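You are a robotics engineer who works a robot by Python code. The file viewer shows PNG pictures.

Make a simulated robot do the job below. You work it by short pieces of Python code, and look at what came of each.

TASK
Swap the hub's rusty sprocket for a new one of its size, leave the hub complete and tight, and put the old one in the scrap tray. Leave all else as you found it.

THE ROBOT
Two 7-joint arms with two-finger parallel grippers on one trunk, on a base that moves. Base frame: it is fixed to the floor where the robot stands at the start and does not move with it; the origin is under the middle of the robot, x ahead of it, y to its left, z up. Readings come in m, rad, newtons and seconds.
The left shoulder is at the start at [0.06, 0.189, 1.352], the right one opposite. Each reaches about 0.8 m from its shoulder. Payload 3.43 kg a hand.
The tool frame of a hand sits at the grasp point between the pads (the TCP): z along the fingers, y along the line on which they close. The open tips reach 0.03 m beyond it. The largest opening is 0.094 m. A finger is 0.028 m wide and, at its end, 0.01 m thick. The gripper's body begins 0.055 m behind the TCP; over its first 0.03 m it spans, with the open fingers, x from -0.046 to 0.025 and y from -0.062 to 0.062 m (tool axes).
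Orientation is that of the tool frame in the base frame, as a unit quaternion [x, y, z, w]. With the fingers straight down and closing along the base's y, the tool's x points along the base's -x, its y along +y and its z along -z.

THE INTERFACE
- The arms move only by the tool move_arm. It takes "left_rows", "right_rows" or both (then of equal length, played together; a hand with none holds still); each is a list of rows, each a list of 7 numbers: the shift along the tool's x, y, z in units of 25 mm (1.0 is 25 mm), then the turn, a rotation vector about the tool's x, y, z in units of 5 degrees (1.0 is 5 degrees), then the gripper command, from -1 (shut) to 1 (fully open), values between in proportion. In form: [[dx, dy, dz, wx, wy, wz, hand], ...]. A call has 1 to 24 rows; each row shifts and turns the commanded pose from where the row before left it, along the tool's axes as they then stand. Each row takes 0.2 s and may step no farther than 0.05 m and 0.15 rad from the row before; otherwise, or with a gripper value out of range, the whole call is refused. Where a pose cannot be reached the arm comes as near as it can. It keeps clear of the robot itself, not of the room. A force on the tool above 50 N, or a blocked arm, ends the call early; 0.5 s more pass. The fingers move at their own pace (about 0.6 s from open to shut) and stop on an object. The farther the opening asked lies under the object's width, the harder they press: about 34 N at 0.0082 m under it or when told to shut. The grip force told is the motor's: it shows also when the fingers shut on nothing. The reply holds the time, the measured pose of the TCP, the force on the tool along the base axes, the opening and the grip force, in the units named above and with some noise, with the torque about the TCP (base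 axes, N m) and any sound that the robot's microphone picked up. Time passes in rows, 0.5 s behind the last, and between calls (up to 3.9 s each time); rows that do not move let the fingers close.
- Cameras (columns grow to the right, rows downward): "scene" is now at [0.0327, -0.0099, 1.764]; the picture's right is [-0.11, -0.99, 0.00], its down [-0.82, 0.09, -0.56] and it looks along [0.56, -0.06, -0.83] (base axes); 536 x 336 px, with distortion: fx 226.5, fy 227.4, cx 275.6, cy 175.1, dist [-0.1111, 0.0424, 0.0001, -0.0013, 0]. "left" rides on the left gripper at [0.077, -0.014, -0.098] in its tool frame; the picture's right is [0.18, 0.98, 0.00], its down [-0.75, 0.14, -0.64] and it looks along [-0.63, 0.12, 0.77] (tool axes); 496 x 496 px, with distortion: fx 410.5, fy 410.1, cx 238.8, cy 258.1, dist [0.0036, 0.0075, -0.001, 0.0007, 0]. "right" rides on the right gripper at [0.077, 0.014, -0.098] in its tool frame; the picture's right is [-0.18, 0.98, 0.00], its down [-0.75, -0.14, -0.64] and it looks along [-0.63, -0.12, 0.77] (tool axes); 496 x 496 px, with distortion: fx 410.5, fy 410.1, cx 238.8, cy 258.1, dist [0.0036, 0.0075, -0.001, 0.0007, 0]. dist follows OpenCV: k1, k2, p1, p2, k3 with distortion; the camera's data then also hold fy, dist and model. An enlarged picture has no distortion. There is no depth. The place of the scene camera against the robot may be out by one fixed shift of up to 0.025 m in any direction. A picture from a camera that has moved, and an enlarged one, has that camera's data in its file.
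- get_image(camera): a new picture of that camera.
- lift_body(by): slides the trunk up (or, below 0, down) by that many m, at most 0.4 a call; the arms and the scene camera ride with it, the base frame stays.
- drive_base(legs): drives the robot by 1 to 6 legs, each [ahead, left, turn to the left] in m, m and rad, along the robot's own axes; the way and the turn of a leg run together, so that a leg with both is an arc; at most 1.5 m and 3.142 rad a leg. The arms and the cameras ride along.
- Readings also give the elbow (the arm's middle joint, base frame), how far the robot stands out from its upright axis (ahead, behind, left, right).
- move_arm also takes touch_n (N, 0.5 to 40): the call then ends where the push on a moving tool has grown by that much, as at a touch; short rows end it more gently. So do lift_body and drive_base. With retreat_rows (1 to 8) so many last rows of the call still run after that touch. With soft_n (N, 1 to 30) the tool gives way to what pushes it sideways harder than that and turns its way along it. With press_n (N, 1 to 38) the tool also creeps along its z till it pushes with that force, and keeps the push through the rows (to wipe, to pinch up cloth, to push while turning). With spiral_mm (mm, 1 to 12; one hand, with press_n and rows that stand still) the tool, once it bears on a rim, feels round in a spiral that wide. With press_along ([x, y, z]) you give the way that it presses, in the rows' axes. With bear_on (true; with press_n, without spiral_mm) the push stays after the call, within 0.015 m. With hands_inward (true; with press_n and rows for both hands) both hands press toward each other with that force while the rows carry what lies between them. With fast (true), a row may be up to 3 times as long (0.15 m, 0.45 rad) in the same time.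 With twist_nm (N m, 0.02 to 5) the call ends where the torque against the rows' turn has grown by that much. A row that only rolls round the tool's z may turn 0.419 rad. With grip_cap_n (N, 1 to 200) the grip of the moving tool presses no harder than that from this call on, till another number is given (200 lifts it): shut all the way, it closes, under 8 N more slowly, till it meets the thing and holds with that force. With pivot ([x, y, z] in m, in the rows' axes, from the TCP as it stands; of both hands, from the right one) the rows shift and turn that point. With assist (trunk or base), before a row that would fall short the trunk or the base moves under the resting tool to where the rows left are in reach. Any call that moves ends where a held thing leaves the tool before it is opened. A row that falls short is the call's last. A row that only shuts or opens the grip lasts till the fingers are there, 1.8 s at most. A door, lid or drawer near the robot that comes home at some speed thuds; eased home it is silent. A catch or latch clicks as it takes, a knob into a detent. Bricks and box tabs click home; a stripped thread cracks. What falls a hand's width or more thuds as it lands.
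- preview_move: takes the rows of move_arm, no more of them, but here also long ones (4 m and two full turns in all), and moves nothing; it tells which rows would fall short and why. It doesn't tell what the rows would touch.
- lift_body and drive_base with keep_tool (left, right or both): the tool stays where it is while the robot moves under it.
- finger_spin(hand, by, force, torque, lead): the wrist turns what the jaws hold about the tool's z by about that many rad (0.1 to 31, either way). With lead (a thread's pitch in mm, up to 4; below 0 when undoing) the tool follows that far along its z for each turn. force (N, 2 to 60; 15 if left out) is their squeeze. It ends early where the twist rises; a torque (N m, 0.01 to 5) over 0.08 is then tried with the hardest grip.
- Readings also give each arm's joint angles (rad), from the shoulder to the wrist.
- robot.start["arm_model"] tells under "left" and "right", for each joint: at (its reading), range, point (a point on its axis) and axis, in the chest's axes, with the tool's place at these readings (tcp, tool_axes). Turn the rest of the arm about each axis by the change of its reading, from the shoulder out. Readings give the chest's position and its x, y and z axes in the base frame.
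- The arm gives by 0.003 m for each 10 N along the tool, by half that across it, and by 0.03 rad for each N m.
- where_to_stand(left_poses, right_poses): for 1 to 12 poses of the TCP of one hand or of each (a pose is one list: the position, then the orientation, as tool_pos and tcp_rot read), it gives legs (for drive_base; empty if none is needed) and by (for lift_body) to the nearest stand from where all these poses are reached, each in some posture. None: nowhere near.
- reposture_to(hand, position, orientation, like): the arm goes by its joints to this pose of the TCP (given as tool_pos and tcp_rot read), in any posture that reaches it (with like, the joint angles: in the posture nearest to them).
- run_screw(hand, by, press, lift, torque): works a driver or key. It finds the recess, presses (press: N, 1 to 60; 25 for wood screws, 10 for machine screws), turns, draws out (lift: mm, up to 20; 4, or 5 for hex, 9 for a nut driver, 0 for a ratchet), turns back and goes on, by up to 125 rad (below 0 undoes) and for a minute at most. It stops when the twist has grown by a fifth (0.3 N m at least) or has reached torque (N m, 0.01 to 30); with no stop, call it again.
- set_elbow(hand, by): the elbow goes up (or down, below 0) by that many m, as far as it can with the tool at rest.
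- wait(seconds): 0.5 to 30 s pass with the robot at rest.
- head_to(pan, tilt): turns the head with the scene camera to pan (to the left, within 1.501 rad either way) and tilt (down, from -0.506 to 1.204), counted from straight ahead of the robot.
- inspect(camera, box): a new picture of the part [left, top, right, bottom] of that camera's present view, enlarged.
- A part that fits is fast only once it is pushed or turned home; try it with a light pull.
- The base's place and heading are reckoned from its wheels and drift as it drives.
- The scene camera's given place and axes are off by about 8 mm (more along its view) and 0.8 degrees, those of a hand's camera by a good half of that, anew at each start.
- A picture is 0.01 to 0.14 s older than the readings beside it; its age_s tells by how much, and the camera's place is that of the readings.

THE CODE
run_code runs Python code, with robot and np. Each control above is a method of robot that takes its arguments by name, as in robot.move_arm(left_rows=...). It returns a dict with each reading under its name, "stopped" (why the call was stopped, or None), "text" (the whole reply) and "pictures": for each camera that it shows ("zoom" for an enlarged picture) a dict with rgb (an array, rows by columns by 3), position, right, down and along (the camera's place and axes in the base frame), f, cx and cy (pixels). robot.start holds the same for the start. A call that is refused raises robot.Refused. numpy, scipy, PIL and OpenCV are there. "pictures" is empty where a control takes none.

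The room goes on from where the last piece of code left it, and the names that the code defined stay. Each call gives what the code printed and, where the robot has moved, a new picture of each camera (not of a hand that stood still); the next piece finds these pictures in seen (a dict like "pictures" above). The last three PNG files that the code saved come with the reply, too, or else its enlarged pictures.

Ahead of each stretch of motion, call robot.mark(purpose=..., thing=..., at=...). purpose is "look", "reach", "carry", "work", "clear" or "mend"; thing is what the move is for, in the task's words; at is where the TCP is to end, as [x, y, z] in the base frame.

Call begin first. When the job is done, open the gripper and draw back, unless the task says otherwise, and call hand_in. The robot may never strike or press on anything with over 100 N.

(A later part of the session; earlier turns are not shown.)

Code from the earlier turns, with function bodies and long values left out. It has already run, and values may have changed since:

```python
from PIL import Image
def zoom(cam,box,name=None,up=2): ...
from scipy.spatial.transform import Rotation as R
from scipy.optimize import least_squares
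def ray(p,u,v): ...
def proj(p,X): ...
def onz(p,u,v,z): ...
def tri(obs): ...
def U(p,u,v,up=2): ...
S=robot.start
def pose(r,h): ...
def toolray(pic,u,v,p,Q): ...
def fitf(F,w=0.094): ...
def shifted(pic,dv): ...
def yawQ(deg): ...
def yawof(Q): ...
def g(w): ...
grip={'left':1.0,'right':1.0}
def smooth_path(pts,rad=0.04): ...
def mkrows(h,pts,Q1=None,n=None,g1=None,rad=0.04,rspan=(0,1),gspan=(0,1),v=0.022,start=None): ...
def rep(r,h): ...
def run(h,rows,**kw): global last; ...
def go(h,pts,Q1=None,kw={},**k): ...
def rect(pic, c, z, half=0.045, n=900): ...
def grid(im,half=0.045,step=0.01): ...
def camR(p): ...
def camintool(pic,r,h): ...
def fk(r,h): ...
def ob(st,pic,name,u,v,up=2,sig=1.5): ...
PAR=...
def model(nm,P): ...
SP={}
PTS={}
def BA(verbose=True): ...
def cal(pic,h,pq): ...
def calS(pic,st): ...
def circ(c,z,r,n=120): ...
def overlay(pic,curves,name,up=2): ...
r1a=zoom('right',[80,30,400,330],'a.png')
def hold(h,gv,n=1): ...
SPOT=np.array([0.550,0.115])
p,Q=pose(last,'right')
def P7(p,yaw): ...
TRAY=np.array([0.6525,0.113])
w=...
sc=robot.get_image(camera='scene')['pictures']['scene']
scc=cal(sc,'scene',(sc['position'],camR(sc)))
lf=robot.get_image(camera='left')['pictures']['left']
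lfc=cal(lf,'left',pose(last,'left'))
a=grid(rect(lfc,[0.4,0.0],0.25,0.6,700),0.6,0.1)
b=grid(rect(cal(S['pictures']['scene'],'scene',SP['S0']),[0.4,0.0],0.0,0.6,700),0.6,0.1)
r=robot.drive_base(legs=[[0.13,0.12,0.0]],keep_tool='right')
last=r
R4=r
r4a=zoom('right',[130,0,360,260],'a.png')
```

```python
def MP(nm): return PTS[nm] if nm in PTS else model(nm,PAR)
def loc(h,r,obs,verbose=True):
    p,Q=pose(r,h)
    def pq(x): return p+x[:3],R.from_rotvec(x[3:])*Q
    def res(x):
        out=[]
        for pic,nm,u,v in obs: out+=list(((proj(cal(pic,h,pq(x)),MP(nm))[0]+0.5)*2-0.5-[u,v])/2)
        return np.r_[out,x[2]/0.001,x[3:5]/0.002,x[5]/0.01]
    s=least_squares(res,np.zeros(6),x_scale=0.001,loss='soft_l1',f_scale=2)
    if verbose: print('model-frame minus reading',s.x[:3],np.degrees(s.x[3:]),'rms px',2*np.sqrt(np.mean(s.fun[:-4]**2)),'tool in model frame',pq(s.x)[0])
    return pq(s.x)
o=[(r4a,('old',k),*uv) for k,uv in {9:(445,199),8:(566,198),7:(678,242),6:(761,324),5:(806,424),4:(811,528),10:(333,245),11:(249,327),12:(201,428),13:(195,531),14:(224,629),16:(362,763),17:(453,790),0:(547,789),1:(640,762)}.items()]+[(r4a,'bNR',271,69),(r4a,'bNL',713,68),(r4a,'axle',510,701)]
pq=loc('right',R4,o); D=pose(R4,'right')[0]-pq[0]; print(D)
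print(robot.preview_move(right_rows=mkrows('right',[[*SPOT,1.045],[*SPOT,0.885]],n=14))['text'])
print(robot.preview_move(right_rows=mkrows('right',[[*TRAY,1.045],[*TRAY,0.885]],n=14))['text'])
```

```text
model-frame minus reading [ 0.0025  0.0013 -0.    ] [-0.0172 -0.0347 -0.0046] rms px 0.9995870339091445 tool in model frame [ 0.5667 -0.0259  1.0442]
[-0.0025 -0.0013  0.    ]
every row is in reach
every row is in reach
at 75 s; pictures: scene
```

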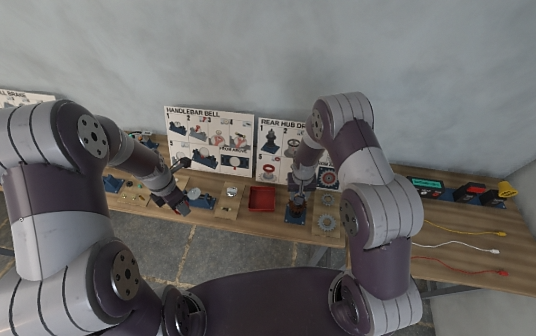

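```python
robot.mark(purpose='carry',thing='blue spacer (onto the bench)',at=[SPOT[0],SPOT[1],0.882])
r=go('right',[[*SPOT,1.045],[*SPOT,0.891]],yawQ(-5.9),n=13,rad=0.06)
p,Q=pose(last,'right')
r=run('right',[[0,0,0.002/0.025,0,0,0,grip['right']]]*7,touch_n=2.0); R5=r
r5a=zoom('right',[130,70,360,290],'a.png')
```

```text
right t 77.8 stop: None pos [0.5509 0.1152 0.891 ] yaw -5.85 z-axis [-0.0019  0.0021 -1.    ] F [0.1, 0.3, -0.1] T [-0.01, -0.02, -0.04] w 0.0421 gf 12.8
right t 79.6 stop: stopped in row 7 (right hand): the force on the tool changed by as much as was asked; the commanded pose now lies on the row's line, as far along as the tool got pos [0.5509 0.115  0.8817] yaw -5.85 z-axis [-0.0039  0.0022 -1.    ] F [-0.2, -0.2, -0.2] T [-0.01, 0.0, 0.01] w 0.042 gf 12.4
at 80 s; pictures: scene, right, a.png
```

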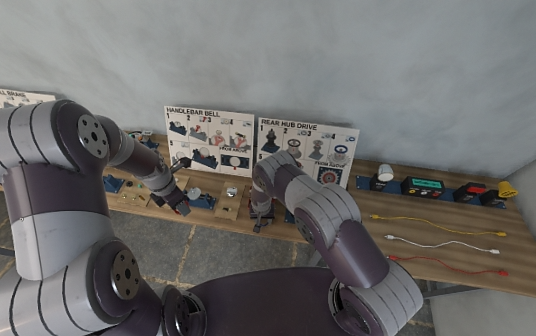

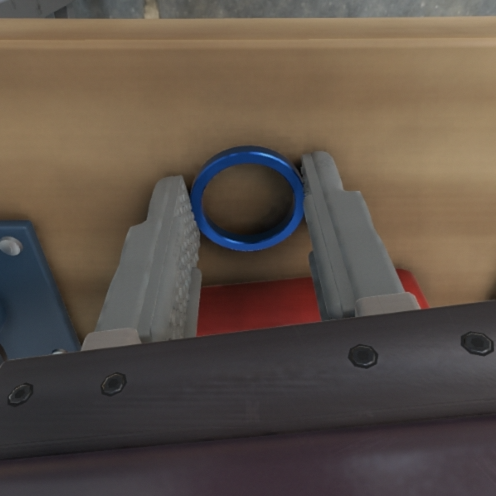

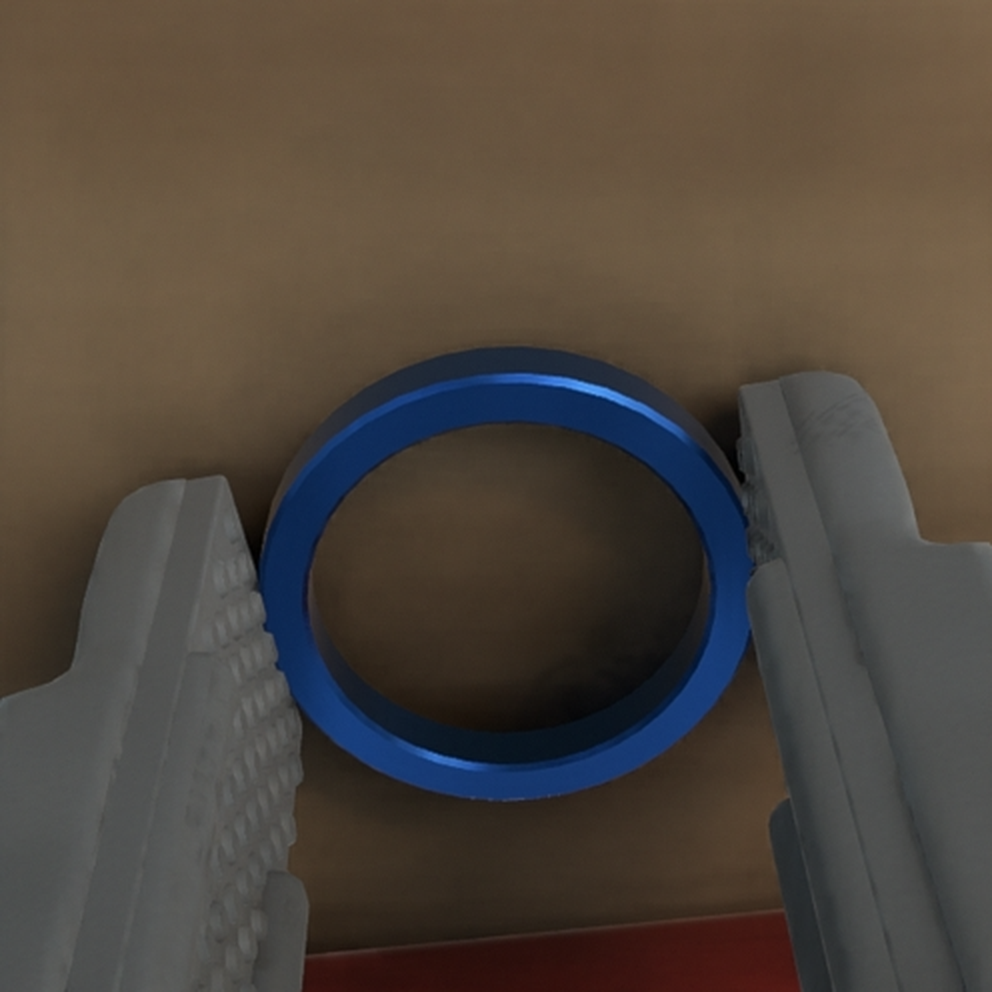

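```python
SPACER_SET=pose(R5,'right')
H=np.array([PAR['hx'],PAR['hy']])+D[:2]
p,Q=pose(last,'right')
robot.mark(purpose='clear',thing='blue spacer',at=list(p))
r=run('right',hold('right',g(0.060),1))
robot.mark(purpose='reach',thing='rusty sprocket',at=[H[0],H[1],0.988])
r=go('right',[[p[0],p[1],1.06],[H[0],H[1],1.06],[H[0],H[1],0.992]],yawQ(-5.9),n=18,rad=0.045); R6=r
r6a=zoom('right',[130,70,360,290],'a.png')
pc=cal(r6a,'right',(pose(R6,'right')[0]-D,pose(R6,'right')[1]))
for k in range(18): print(k,proj(pc,model(('old',k),PAR))*2+0.5)
```

```text
right t 80.2 stop: None pos [0.5504 0.1155 0.8821] yaw -5.73 z-axis [ 0.002  -0.0001 -1.    ] F [0.1, 0.4, 0.4] T [0.03, 0.0, 0.01] w 0.0602 gf 0.1
right t 84.4 stop: None pos [ 0.567  -0.0266  0.9927] yaw -5.73 z-axis [ 0.002  -0.0001 -1.    ] F [0.1, -0.5, -0.2] T [-0.04, -0.01, 0.0] w 0.0602 gf 0.0
0 [[563.254  852.4272]]
1 [[689.9818 817.2559]]
2 [[802.2667 748.6127]]
3 [[888.9764 649.234 ]]
4 [[937.8064 524.9899]]
5 [[936.6241 386.7181]]
6 [[876.8752 251.5118]]
7 [[758.8346 141.6939]]
8 [[596.302  79.808]]
9 [[416.4374  80.4399]]
10 [[252.2726 143.5365]]
11 [[131.4463 254.3867]]
12 [[ 68.4432 390.3002]]
13 [[ 64.1298 528.8349]]
14 [[110.316  652.8529]]
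15 [[195.028  751.5544]]
16 [[305.9961 819.168 ]]
17 [[432.074  853.0895]]
at 84 s; pictures: scene, right, a.png
```

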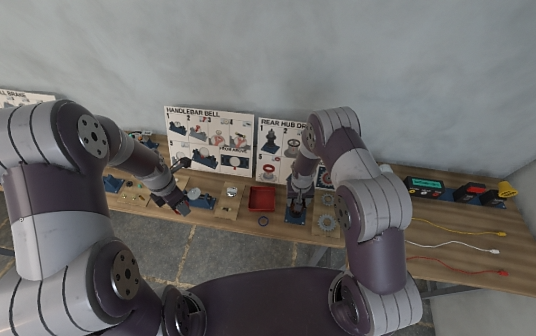

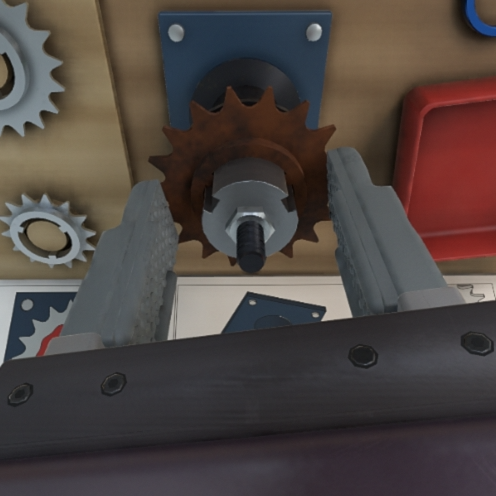

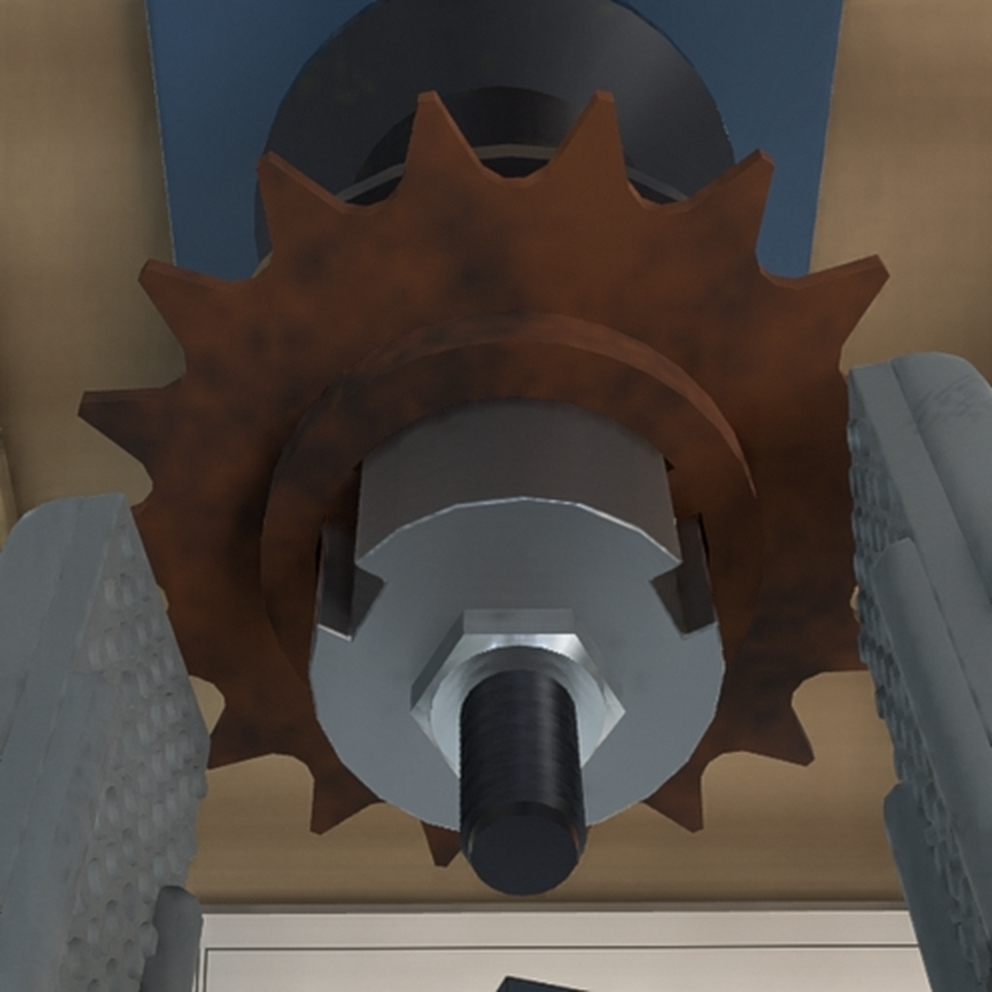

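```python
o=[(r6a,('old',k),*uv) for k,uv in {9:(428,96),8:(604,96),7:(766,157),6:(886,269),10:(263,158),11:(142,271),12:(80,406),16:(316,832),17:(444,866),1:(697,830),2:(809,762)}.items()]+[(r6a,'axle',522,846),(r6a,'g1a',352,637),(r6a,'g1b',384,581),(r6a,'g2a',651,580),(r6a,'g2b',683,637)]
pq=loc('right',R6,o)
p,Q=pose(last,'right'); d=np.array([PAR['hx'],PAR['hy'],0.9872])-pq[0]; print(d)
robot.mark(purpose='reach',thing='rusty sprocket',at=list(p+d))
rows=mkrows('right',[p+d],g1=g(0.055),n=3)+hold('right',g(0.035),2)
r=run('right',rows); R7=r
r7a=zoom('right',[130,70,360,290],'a.png')
```

```text
model-frame minus reading [ 0.0013  0.0009 -0.0004] [-0.0219  0.2156 -0.0928] rms px 1.3971194638116953 tool in model frame [ 0.5683 -0.0257  0.9923]
[ 0.0008  0.0005 -0.0051]
right t 85.9 stop: None pos [ 0.5664 -0.0271  0.9879] yaw -5.73 z-axis [ 0.  0. -1.] F [0.5, -0.6, 1.5] T [-0.02, -0.01, -0.01] w 0.0434 gf 28.3
at 86 s; pictures: scene, right, a.png
```

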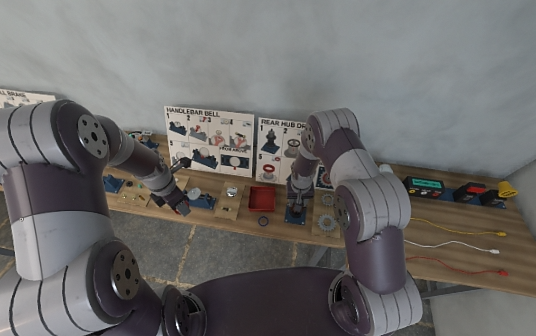

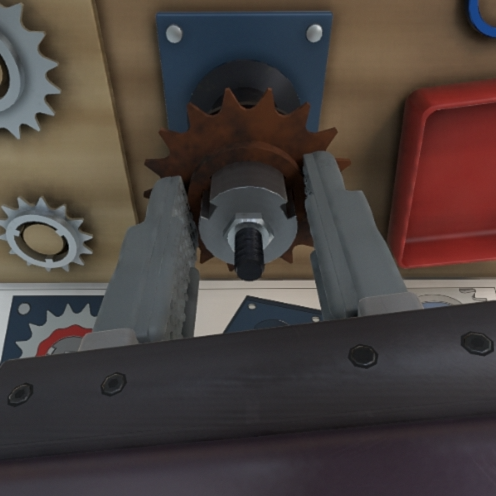

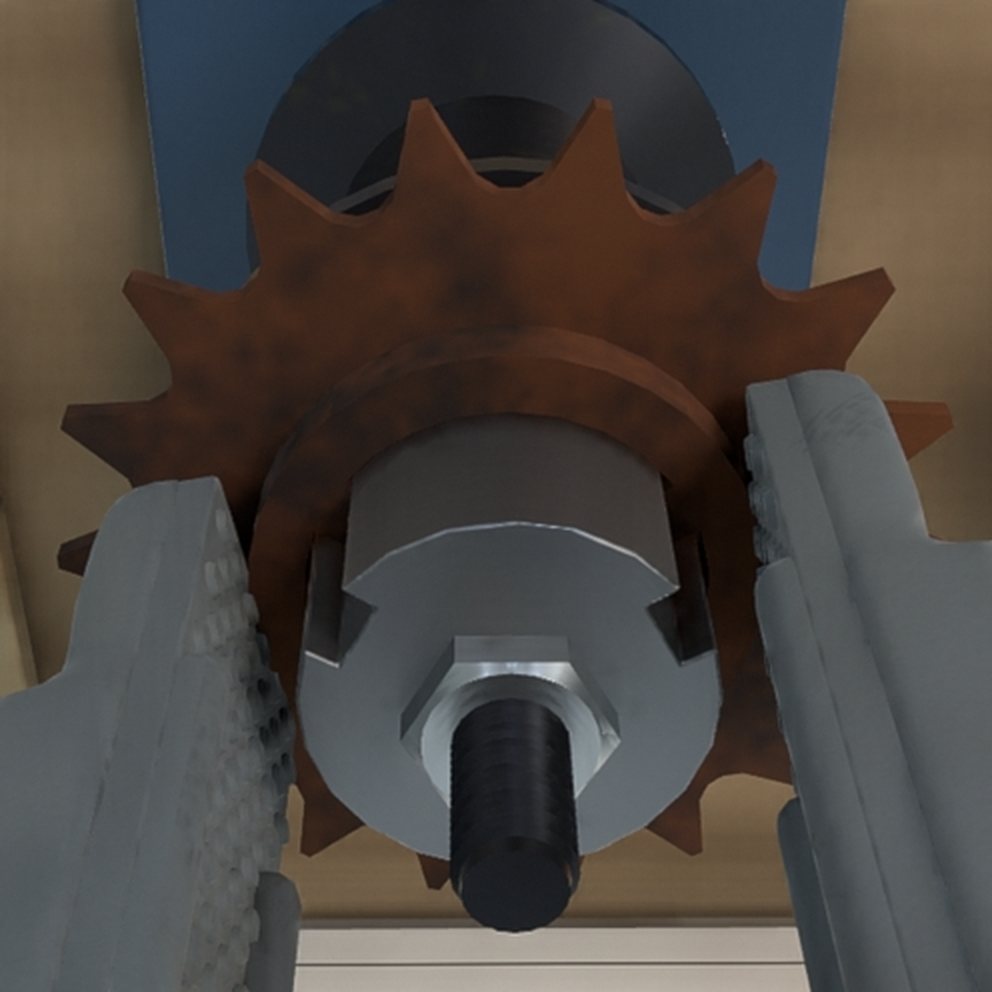

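```python
p,Q=pose(last,'right'); T=TRAY+D[:2]
robot.mark(purpose='carry',thing='rusty sprocket (off the hub, to the scrap tray)',at=[T[0],T[1],0.888])
r=go('right',[p+[0,0,0.068]],n=9,kw=dict(soft_n=3)); R8=r
print(r['text'])
r8a=zoom('right',[130,70,360,290],'a.png'); s9=zoom('scene',[275,188,320,226],'b.png')
```

```text
right t 88.0 stop: None pos [ 0.5669 -0.0264  1.0561] yaw -5.73 z-axis [ 0.  0. -1.] F [0.9, -0.2, -0.5] T [0.03, 0.03, 0.0] w 0.0434 gf 28.4
clock: 88.0
left_tool_pos: [0.5172, 0.3678, 1.1494]
left_tcp_rot: [0.908, -0.42, 0.004, -0.003]
left_force: [-0.3, 0.6, 0.0]
left_torque: [-0.01, 0.0, 0.0]
left_gripper_width: 0.0476
left_gripper_force: 19.8
left_joint angles: [0.182, 0.25, 0.607, 1.833, 0.002, 0.44, 2.093]
left_elbow: [0.3657, 0.3398, 1.5854]
right_tool_pos: [0.5669, -0.0264, 1.0561]
right_tcp_rot: [0.05, 0.999, 0.0, 0.0]
right_force: [0.9, -0.2, -0.5]
right_torque: [0.03, 0.03, 0.0]
right_gripper_width: 0.0434
right_gripper_force: 28.4
right_joint angles: [-0.113, 0.677, 0.497, 1.635, -0.002, 0.332, 0.216]
right_elbow: [0.4428, -0.0387, 1.5047]
right joints allow a turn about the tool's z of: [2.793, -3.142]
trunk travel left (down, up): [-0.925, 0.065]
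robot x, y, heading: [0.126, 0.121, -0.005]
stands out: [0.487, 0.235, 0.3, 0.261]
chest position: [0.1291, 0.1196, 1.3517]
chest axes: [[1.0, -0.001, -0.0018], [0.001, 1.0, -0.0003], [0.0018, 0.0003, 1.0]]
head pan, tilt: [-0.108, 0.976]
at 88 s; pictures: scene, right, a.png, b.png
```

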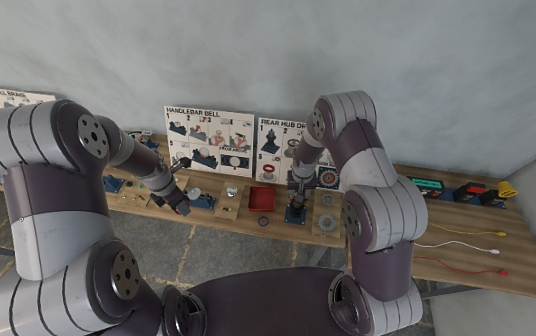

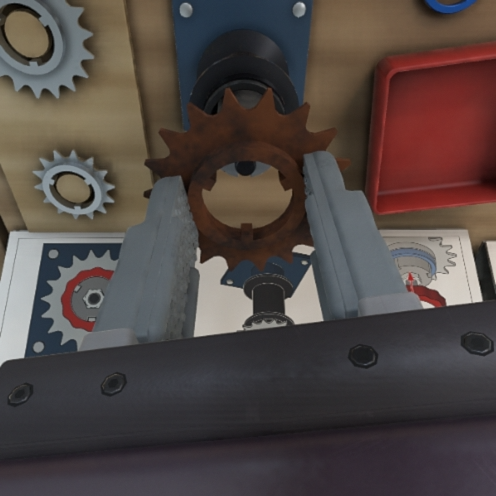

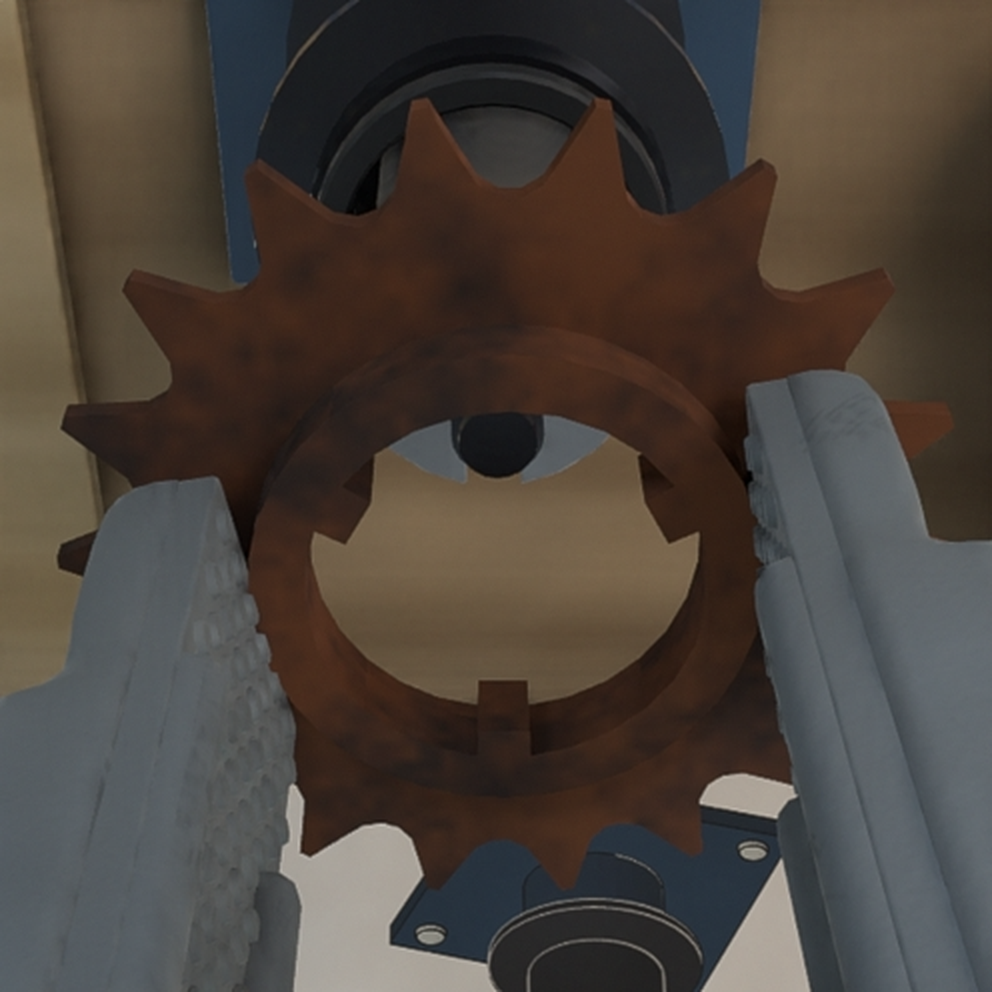

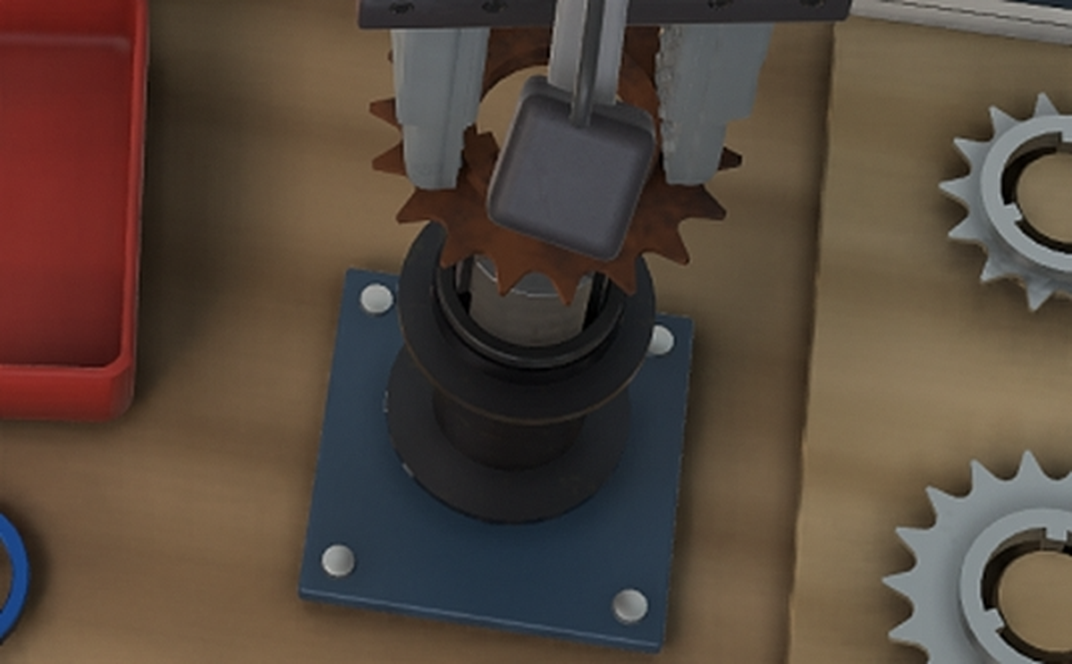

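```python
T=np.array([0.650,0.112])
robot.mark(purpose='carry',thing='rusty sprocket (into the scrap tray)',at=[T[0],T[1],0.888])
r=go('right',[[*T,1.056],[*T,0.897]],yawQ(-5.9),n=14,rad=0.07)
r=run('right',[[0,0,0.002/0.025,0,0,0,grip['right']]]*8,touch_n=2.5); R9=r
s10=zoom('scene',[275,188,320,226],'b.png')
```

```text
right t 91.4 stop: None pos [0.6513 0.1125 0.8958] yaw -6.31 z-axis [-0.0021 -0.0019 -1.    ] F [-0.7, 0.6, -0.5] T [0.0, -0.01, 0.01] w 0.0434 gf 27.8
right t 93.1 stop: stopped in row 6 (right hand): the force on the tool changed by as much as was asked; the commanded pose now lies on the row's line, as far along as the tool got pos [0.6515 0.1127 0.8876] yaw -6.31 z-axis [-0.0021 -0.0019 -1.    ] F [0.4, -0.4, -0.5] T [-0.01, 0.0, -0.04] w 0.0434 gf 27.9
at 93 s; pictures: scene, right, b.png
```

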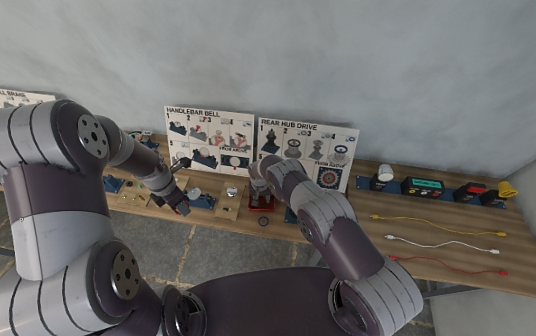

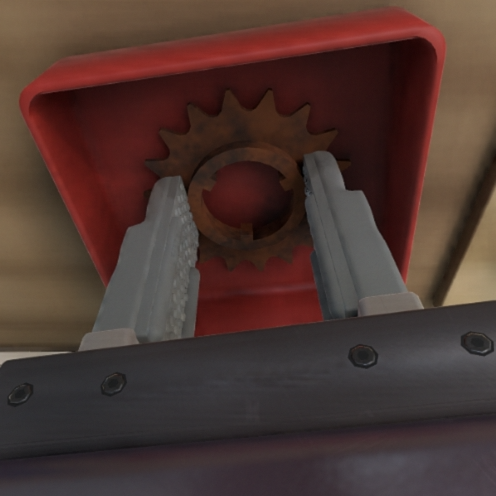

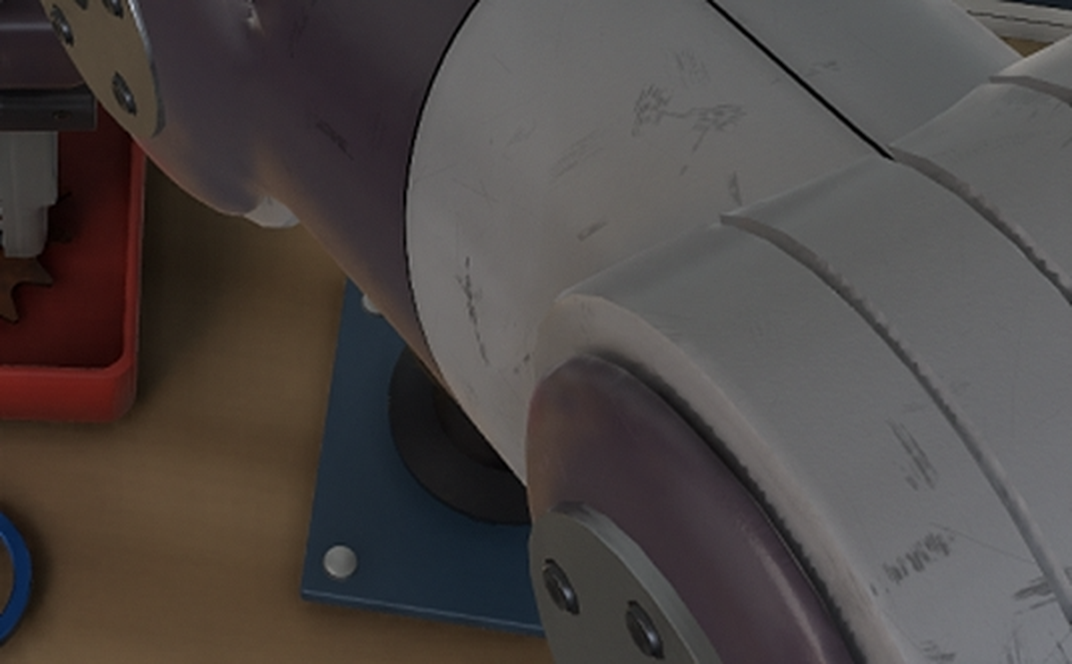

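```python
D=np.array([-0.0018,-0.0012,0.0003])
N=np.array([PAR['nx'],PAR['ny']])+D[:2]
p,Q=pose(last,'right')
robot.mark(purpose='clear',thing='rusty sprocket',at=list(p))
r=run('right',hold('right',g(0.060),1))
rows=mkrows('right',[[p[0],p[1],1.062],[N[0],N[1],1.062],[N[0],N[1],0.908]],yawQ(-5.8),n=22,rad=0.08)
print(robot.preview_move(right_rows=rows)['text'])
robot.mark(purpose='reach',thing='new sprocket of the same size (18 teeth)',at=[N[0],N[1],0.902])
r=run('right',rows); R10=r
r10a=zoom('right',[130,70,360,290],'a.png'); s11=zoom('scene',[245,180,320,230],'b.png')
```

```text
right t 93.7 stop: None pos [0.6514 0.1125 0.8874] yaw -6.31 z-axis [-0.0042 -0.0038 -1.    ] F [0.1, 0.6, 0.1] T [-0.02, -0.01, 0.02] w 0.0605 gf 0.0
every row is in reach
right t 99.0 stop: None pos [ 0.5059 -0.1494  0.9057] yaw -5.73 z-axis [ 0.0039 -0.0022 -1.    ] F [-0.4, 1.0, 0.6] T [-0.02, -0.02, 0.01] w 0.0605 gf 0.0
at 99 s; pictures: scene, right, a.png, b.png
```

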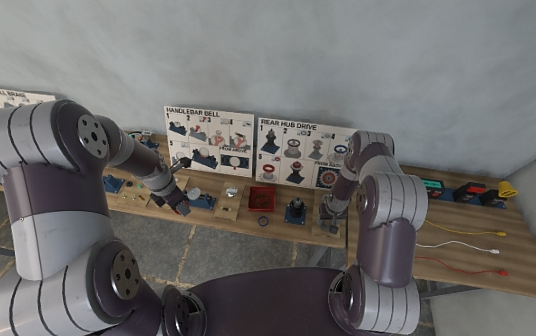

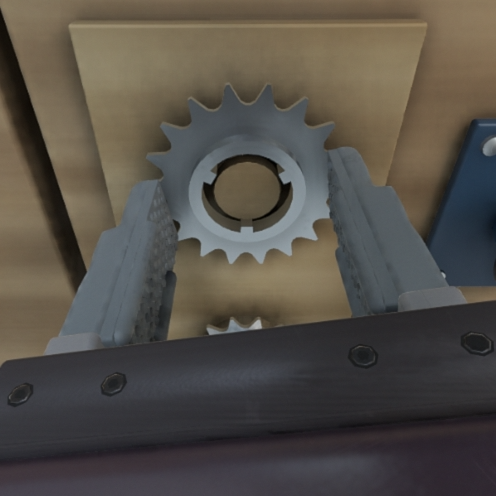

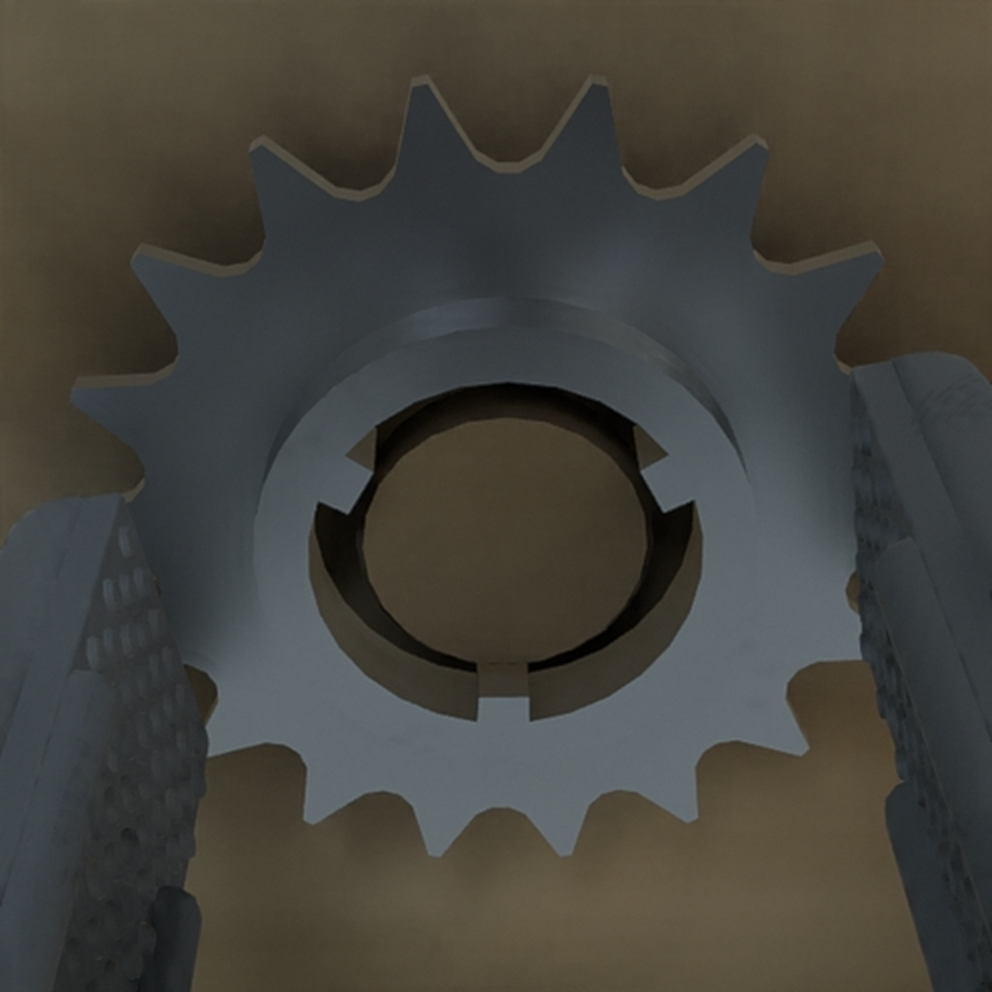

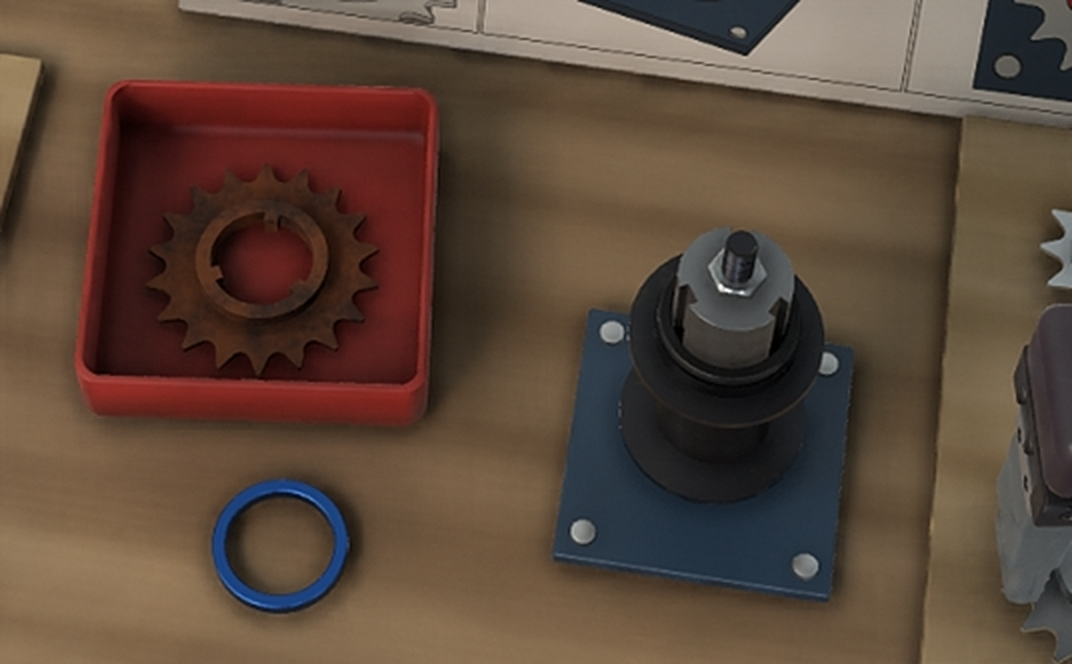

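```python
o=[(r10a,('new',k),*uv) for k,uv in {9:(420,84),8:(598,84),7:(761,146),6:(880,259),10:(255,147),11:(133,259),12:(72,395),16:(310,822),17:(436,856),0:(564,855),1:(692,821),2:(805,752)}.items()]
pq=loc('right',R10,o)
p,Q=pose(last,'right'); d=np.array([PAR['nx'],PAR['ny'],PAR['nz']+0.0313])-pq[0]; print(d)
robot.mark(purpose='reach',thing='new sprocket of the same size (18 teeth)',at=list(p+d))
rows=mkrows('right',[p+d],g1=g(0.055),n=3)+hold('right',g(0.035),2)
r=run('right',rows); R11=r
r11a=zoom('right',[130,70,360,290],'a.png')
```

```text
model-frame minus reading [0.0021 0.0014 0.0012] [-0.0173  0.0113  0.0135] rms px 1.0355804310651908 tool in model frame [ 0.508  -0.148   0.9069]
[-0.0001  0.0001 -0.0051]
right t 100.5 stop: None pos [ 0.5065 -0.15    0.9021] yaw -5.73 z-axis [ 0.0004  0.008  -1.    ] F [0.0, 0.1, -0.1] T [-0.01, -0.02, -0.01] w 0.0433 gf 27.7
at 101 s; pictures: scene, right, a.png
```

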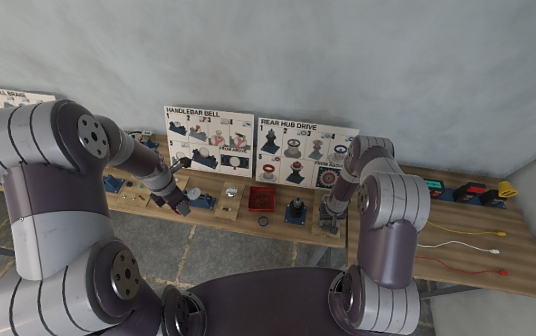

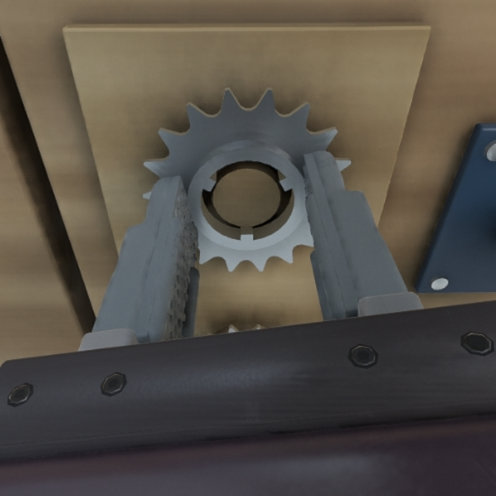

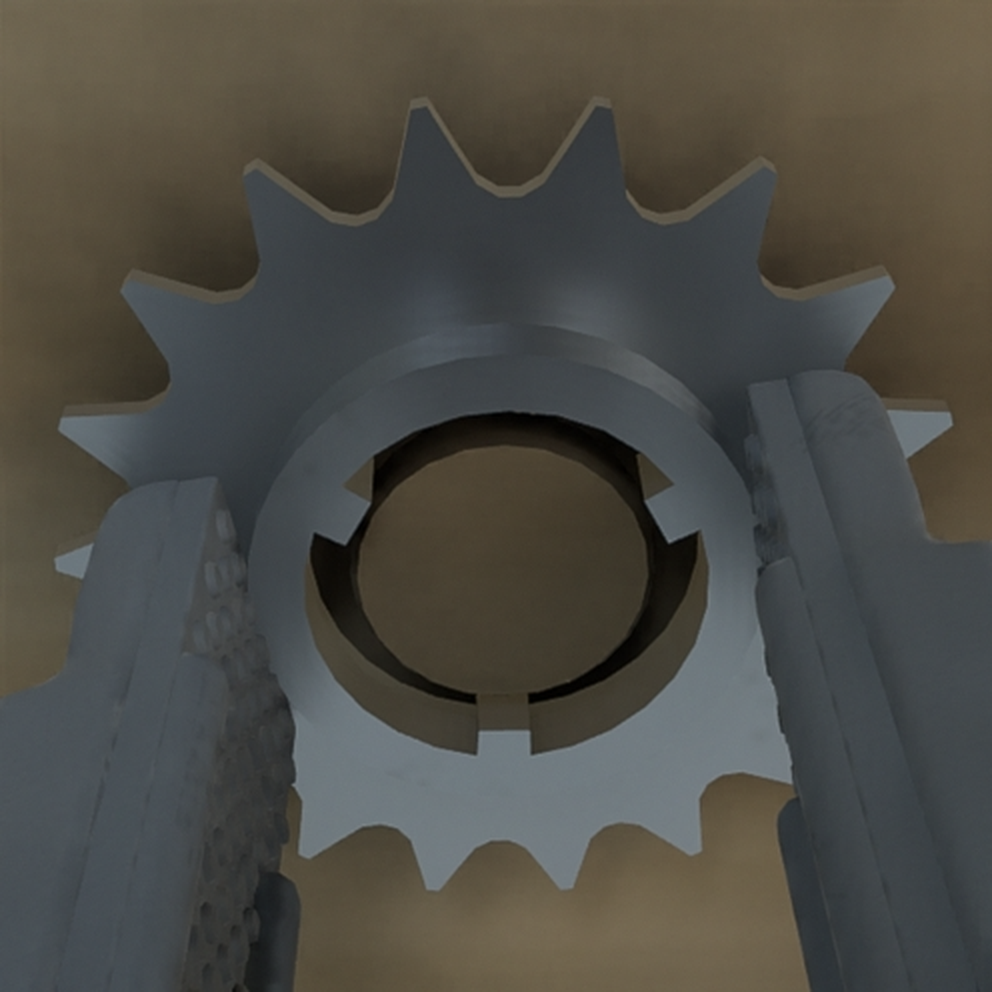

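```python
p,Q=pose(last,'right'); Hs=np.array([0.5666,-0.0268])
robot.mark(purpose='carry',thing='new sprocket (onto the hub)',at=[Hs[0],Hs[1],0.988])
r=go('right',[[p[0],p[1],1.068],[*Hs,1.068],[*Hs,1.0175]],yawQ(-5.75),n=18,rad=0.045); R12=r
r12a=zoom('right',[130,70,360,290],'a.png'); r12b=zoom('right',[150,0,340,150],'b.png')
```

```text
right t 104.4 stop: None pos [ 0.566  -0.0269  1.0168] yaw -5.73 z-axis [ 0.0019 -0.0021 -1.    ] F [0.9, 0.5, 0.1] T [0.0, 0.01, -0.01] w 0.0433 gf 27.4
at 104 s; pictures: scene, right, a.png, b.png
```

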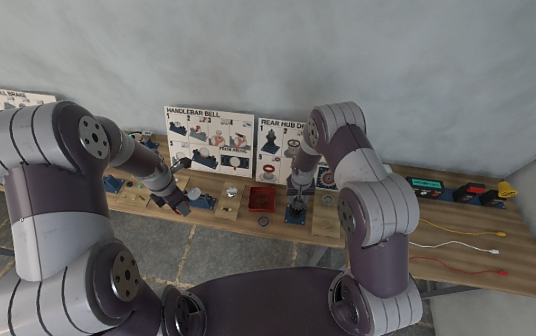

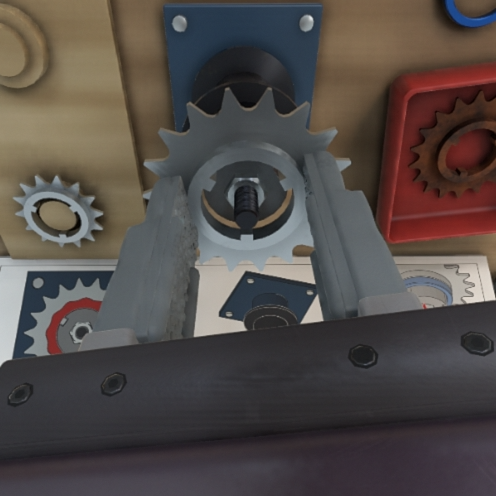

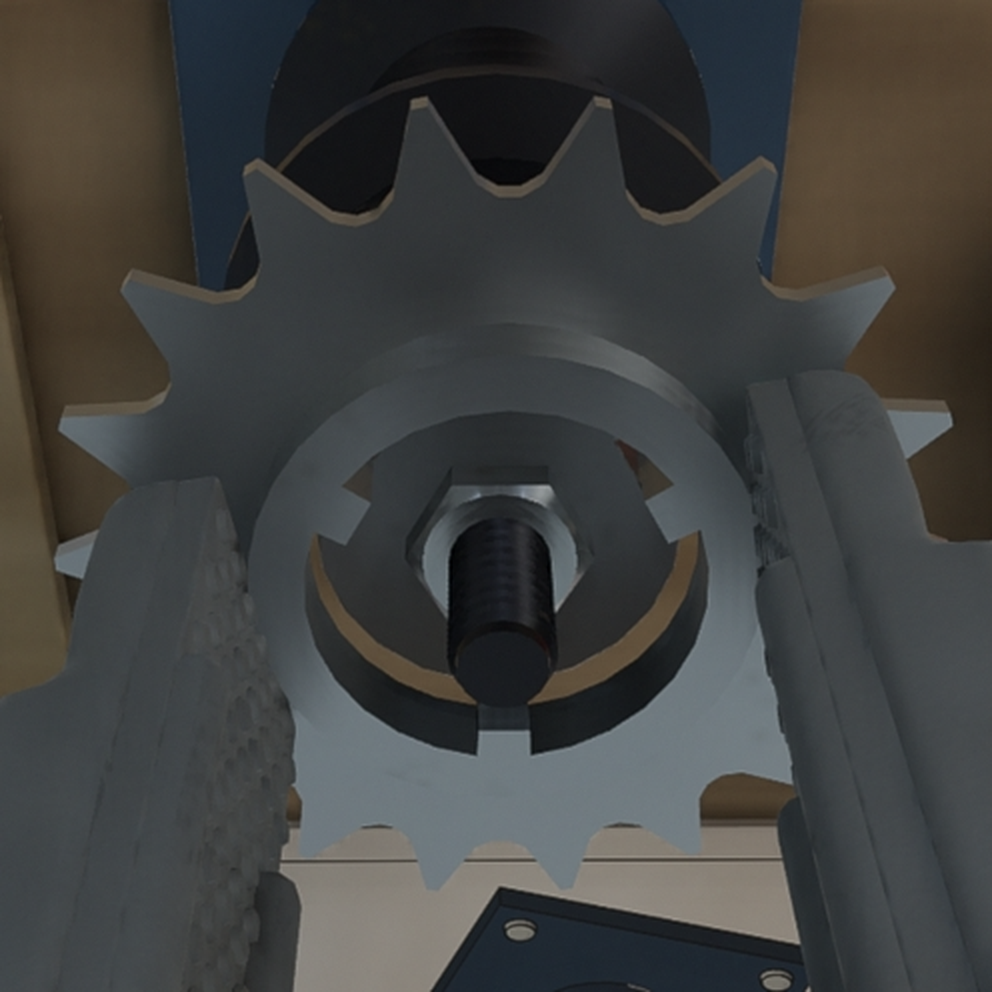

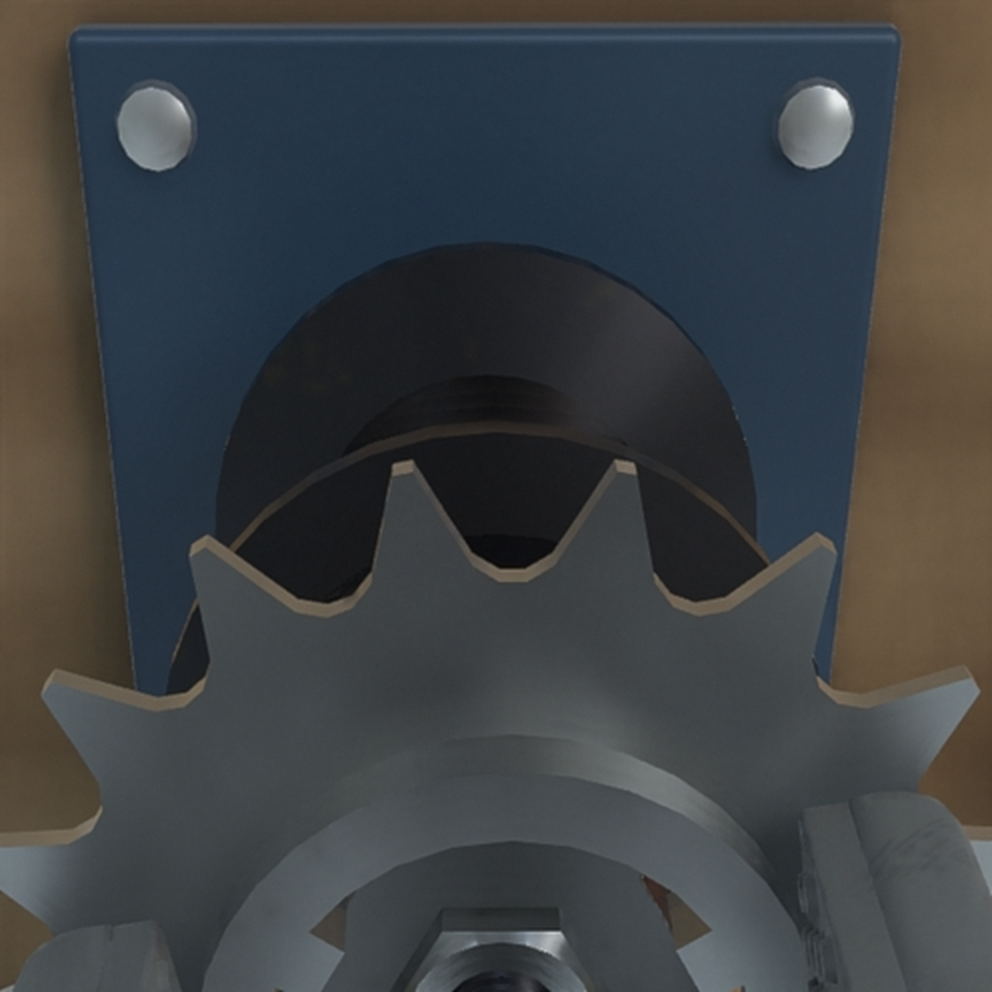

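```python
teeth7={9:(420,104),8:(601,104),7:(769,167),6:(892,282),5:(952,419),10:(249,168),11:(125,283),12:(62,422),13:(58,563),16:(305,854),17:(436,888),1:(696,853)}
pq7=loc('right',R7,[(r7a,('old',k),*uv) for k,uv in teeth7.items()]+[(r7a,'axle',515,884),(r7a,'g1a',339,666),(r7a,'g1b',376,607),(r7a,'g2a',645,607),(r7a,'g2b',681,666)])
for nm,a,b in [('n1',(454,637),(479,483)),('n2',(567,637),(551,483))]:
    A=onz(*U(cal(r7a,'right',pq7),*a),0.9782); B=onz(*U(calS(r1a,'R1'),*b),0.9782); print(A,B); PTS[nm]=(A+B)/2
pq=loc('right',R12,[(r12a,'axle',502,668),(r12a,'n1',453,466),(r12a,'n2',548,466),(r12a,'g2a',615,441),(r12b,'bNR',155,128),(r12b,'bNL',816,127)])
def inhand(h,pic,teeth,r=0.04):
    pc=cal(pic,h,(np.zeros(3),R.identity()))
    def res(x):
        Rm=R.from_rotvec(x[3:])*yawQ(-5.75).inv()
        return np.concatenate([(proj(pc,x[:3]+Rm.apply([r*np.cos(np.radians(-6+20*k)),r*np.sin(np.radians(-6+20*k)),0]))[0]+0.5)*2-0.5-uv for k,uv in teeth.items()])
    s=least_squares(res,[0,0,0.032,0,0,0],x_scale=0.001); print('in hand',s.x[:3],np.degrees(s.x[3:]),np.sqrt(np.mean(s.fun**2))); return s.x
xo=inhand('right',r7a,teeth7)
xn=inhand('right',r12a,{9:(419,107),8:(602,106),7:(769,169),6:(893,283),5:(952,420),10:(248,170),11:(123,285),12:(59,424),13:(55,564),16:(304,855),17:(436,889),0:(566,888),1:(697,853)})
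for x,P_ in ((xo,pq7),(xn,pq)): print('centre minus axis',P_[0]+P_[1].apply(x[:3])-[PAR['hx'],PAR['hy'],0], yawof(P_[1]))
```

```text
model-frame minus reading [ 0.0029  0.0018 -0.0006] [-0.1165  0.0044 -0.0205] rms px 1.5781577884174098 tool in model frame [ 0.5693 -0.0253  0.9873]
[ 0.5615 -0.0277  0.9782] [ 0.5611 -0.0275  0.9782]
[ 0.5639 -0.0193  0.9782] [ 0.5635 -0.019   0.9782]
model-frame minus reading [ 0.0021  0.0023 -0.0005] [-0.0653 -0.0783 -0.018 ] rms px 1.2048759243077547 tool in model frame [ 0.5681 -0.0246  1.0163]
in hand [0.0004 0.0002 0.0312] [-0.1651 -0.1237 -0.0554] 1.2617643483874554
in hand [0.0005 0.0001 0.0308] [-0.0277  0.3239 -0.0133] 1.0455223792331454
centre minus axis [-0.0001  0.0001  0.9561] -5.75103021172197
centre minus axis [-0.0013  0.0008  0.9855] -5.748836859914489
at 104 s; pictures: none, as the robot has not moved
```

```python
def steps(h,ds,gv=None):
    p,Q=pose(last,h); gv=grip[h] if gv is None else gv
    return [[float(x) for x in Q.inv().apply(d)/0.025]+[0,0,0,gv] for d in ds]
robot.mark(purpose='carry',thing='new sprocket (down onto the driver)',at=[0.567,-0.0275,0.987])
rows=steps('right',[[0.0008,-0.0005,-0.0015],[0.0004,-0.0002,-0.0015]]+[[0,0,-0.002]]*3+[[0,0,-0.003]]*8)
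r=run('right',rows,touch_n=5); R13=r
r13a=zoom('right',[130,70,360,290],'a.png')
```

```text
right t 107.6 stop: stopped in row 13 (right hand): the force on the tool changed by as much as was asked; the commanded pose now lies on the row's line, as far along as the tool got pos [ 0.5673 -0.0268  0.9883] yaw -5.73 z-axis [ 0.0019 -0.0021 -1.    ] F [-0.3, 0.0, -0.8] T [-0.01, -0.02, -0.02] w 0.0433 gf 27.4
at 108 s; pictures: scene, right, a.png
```

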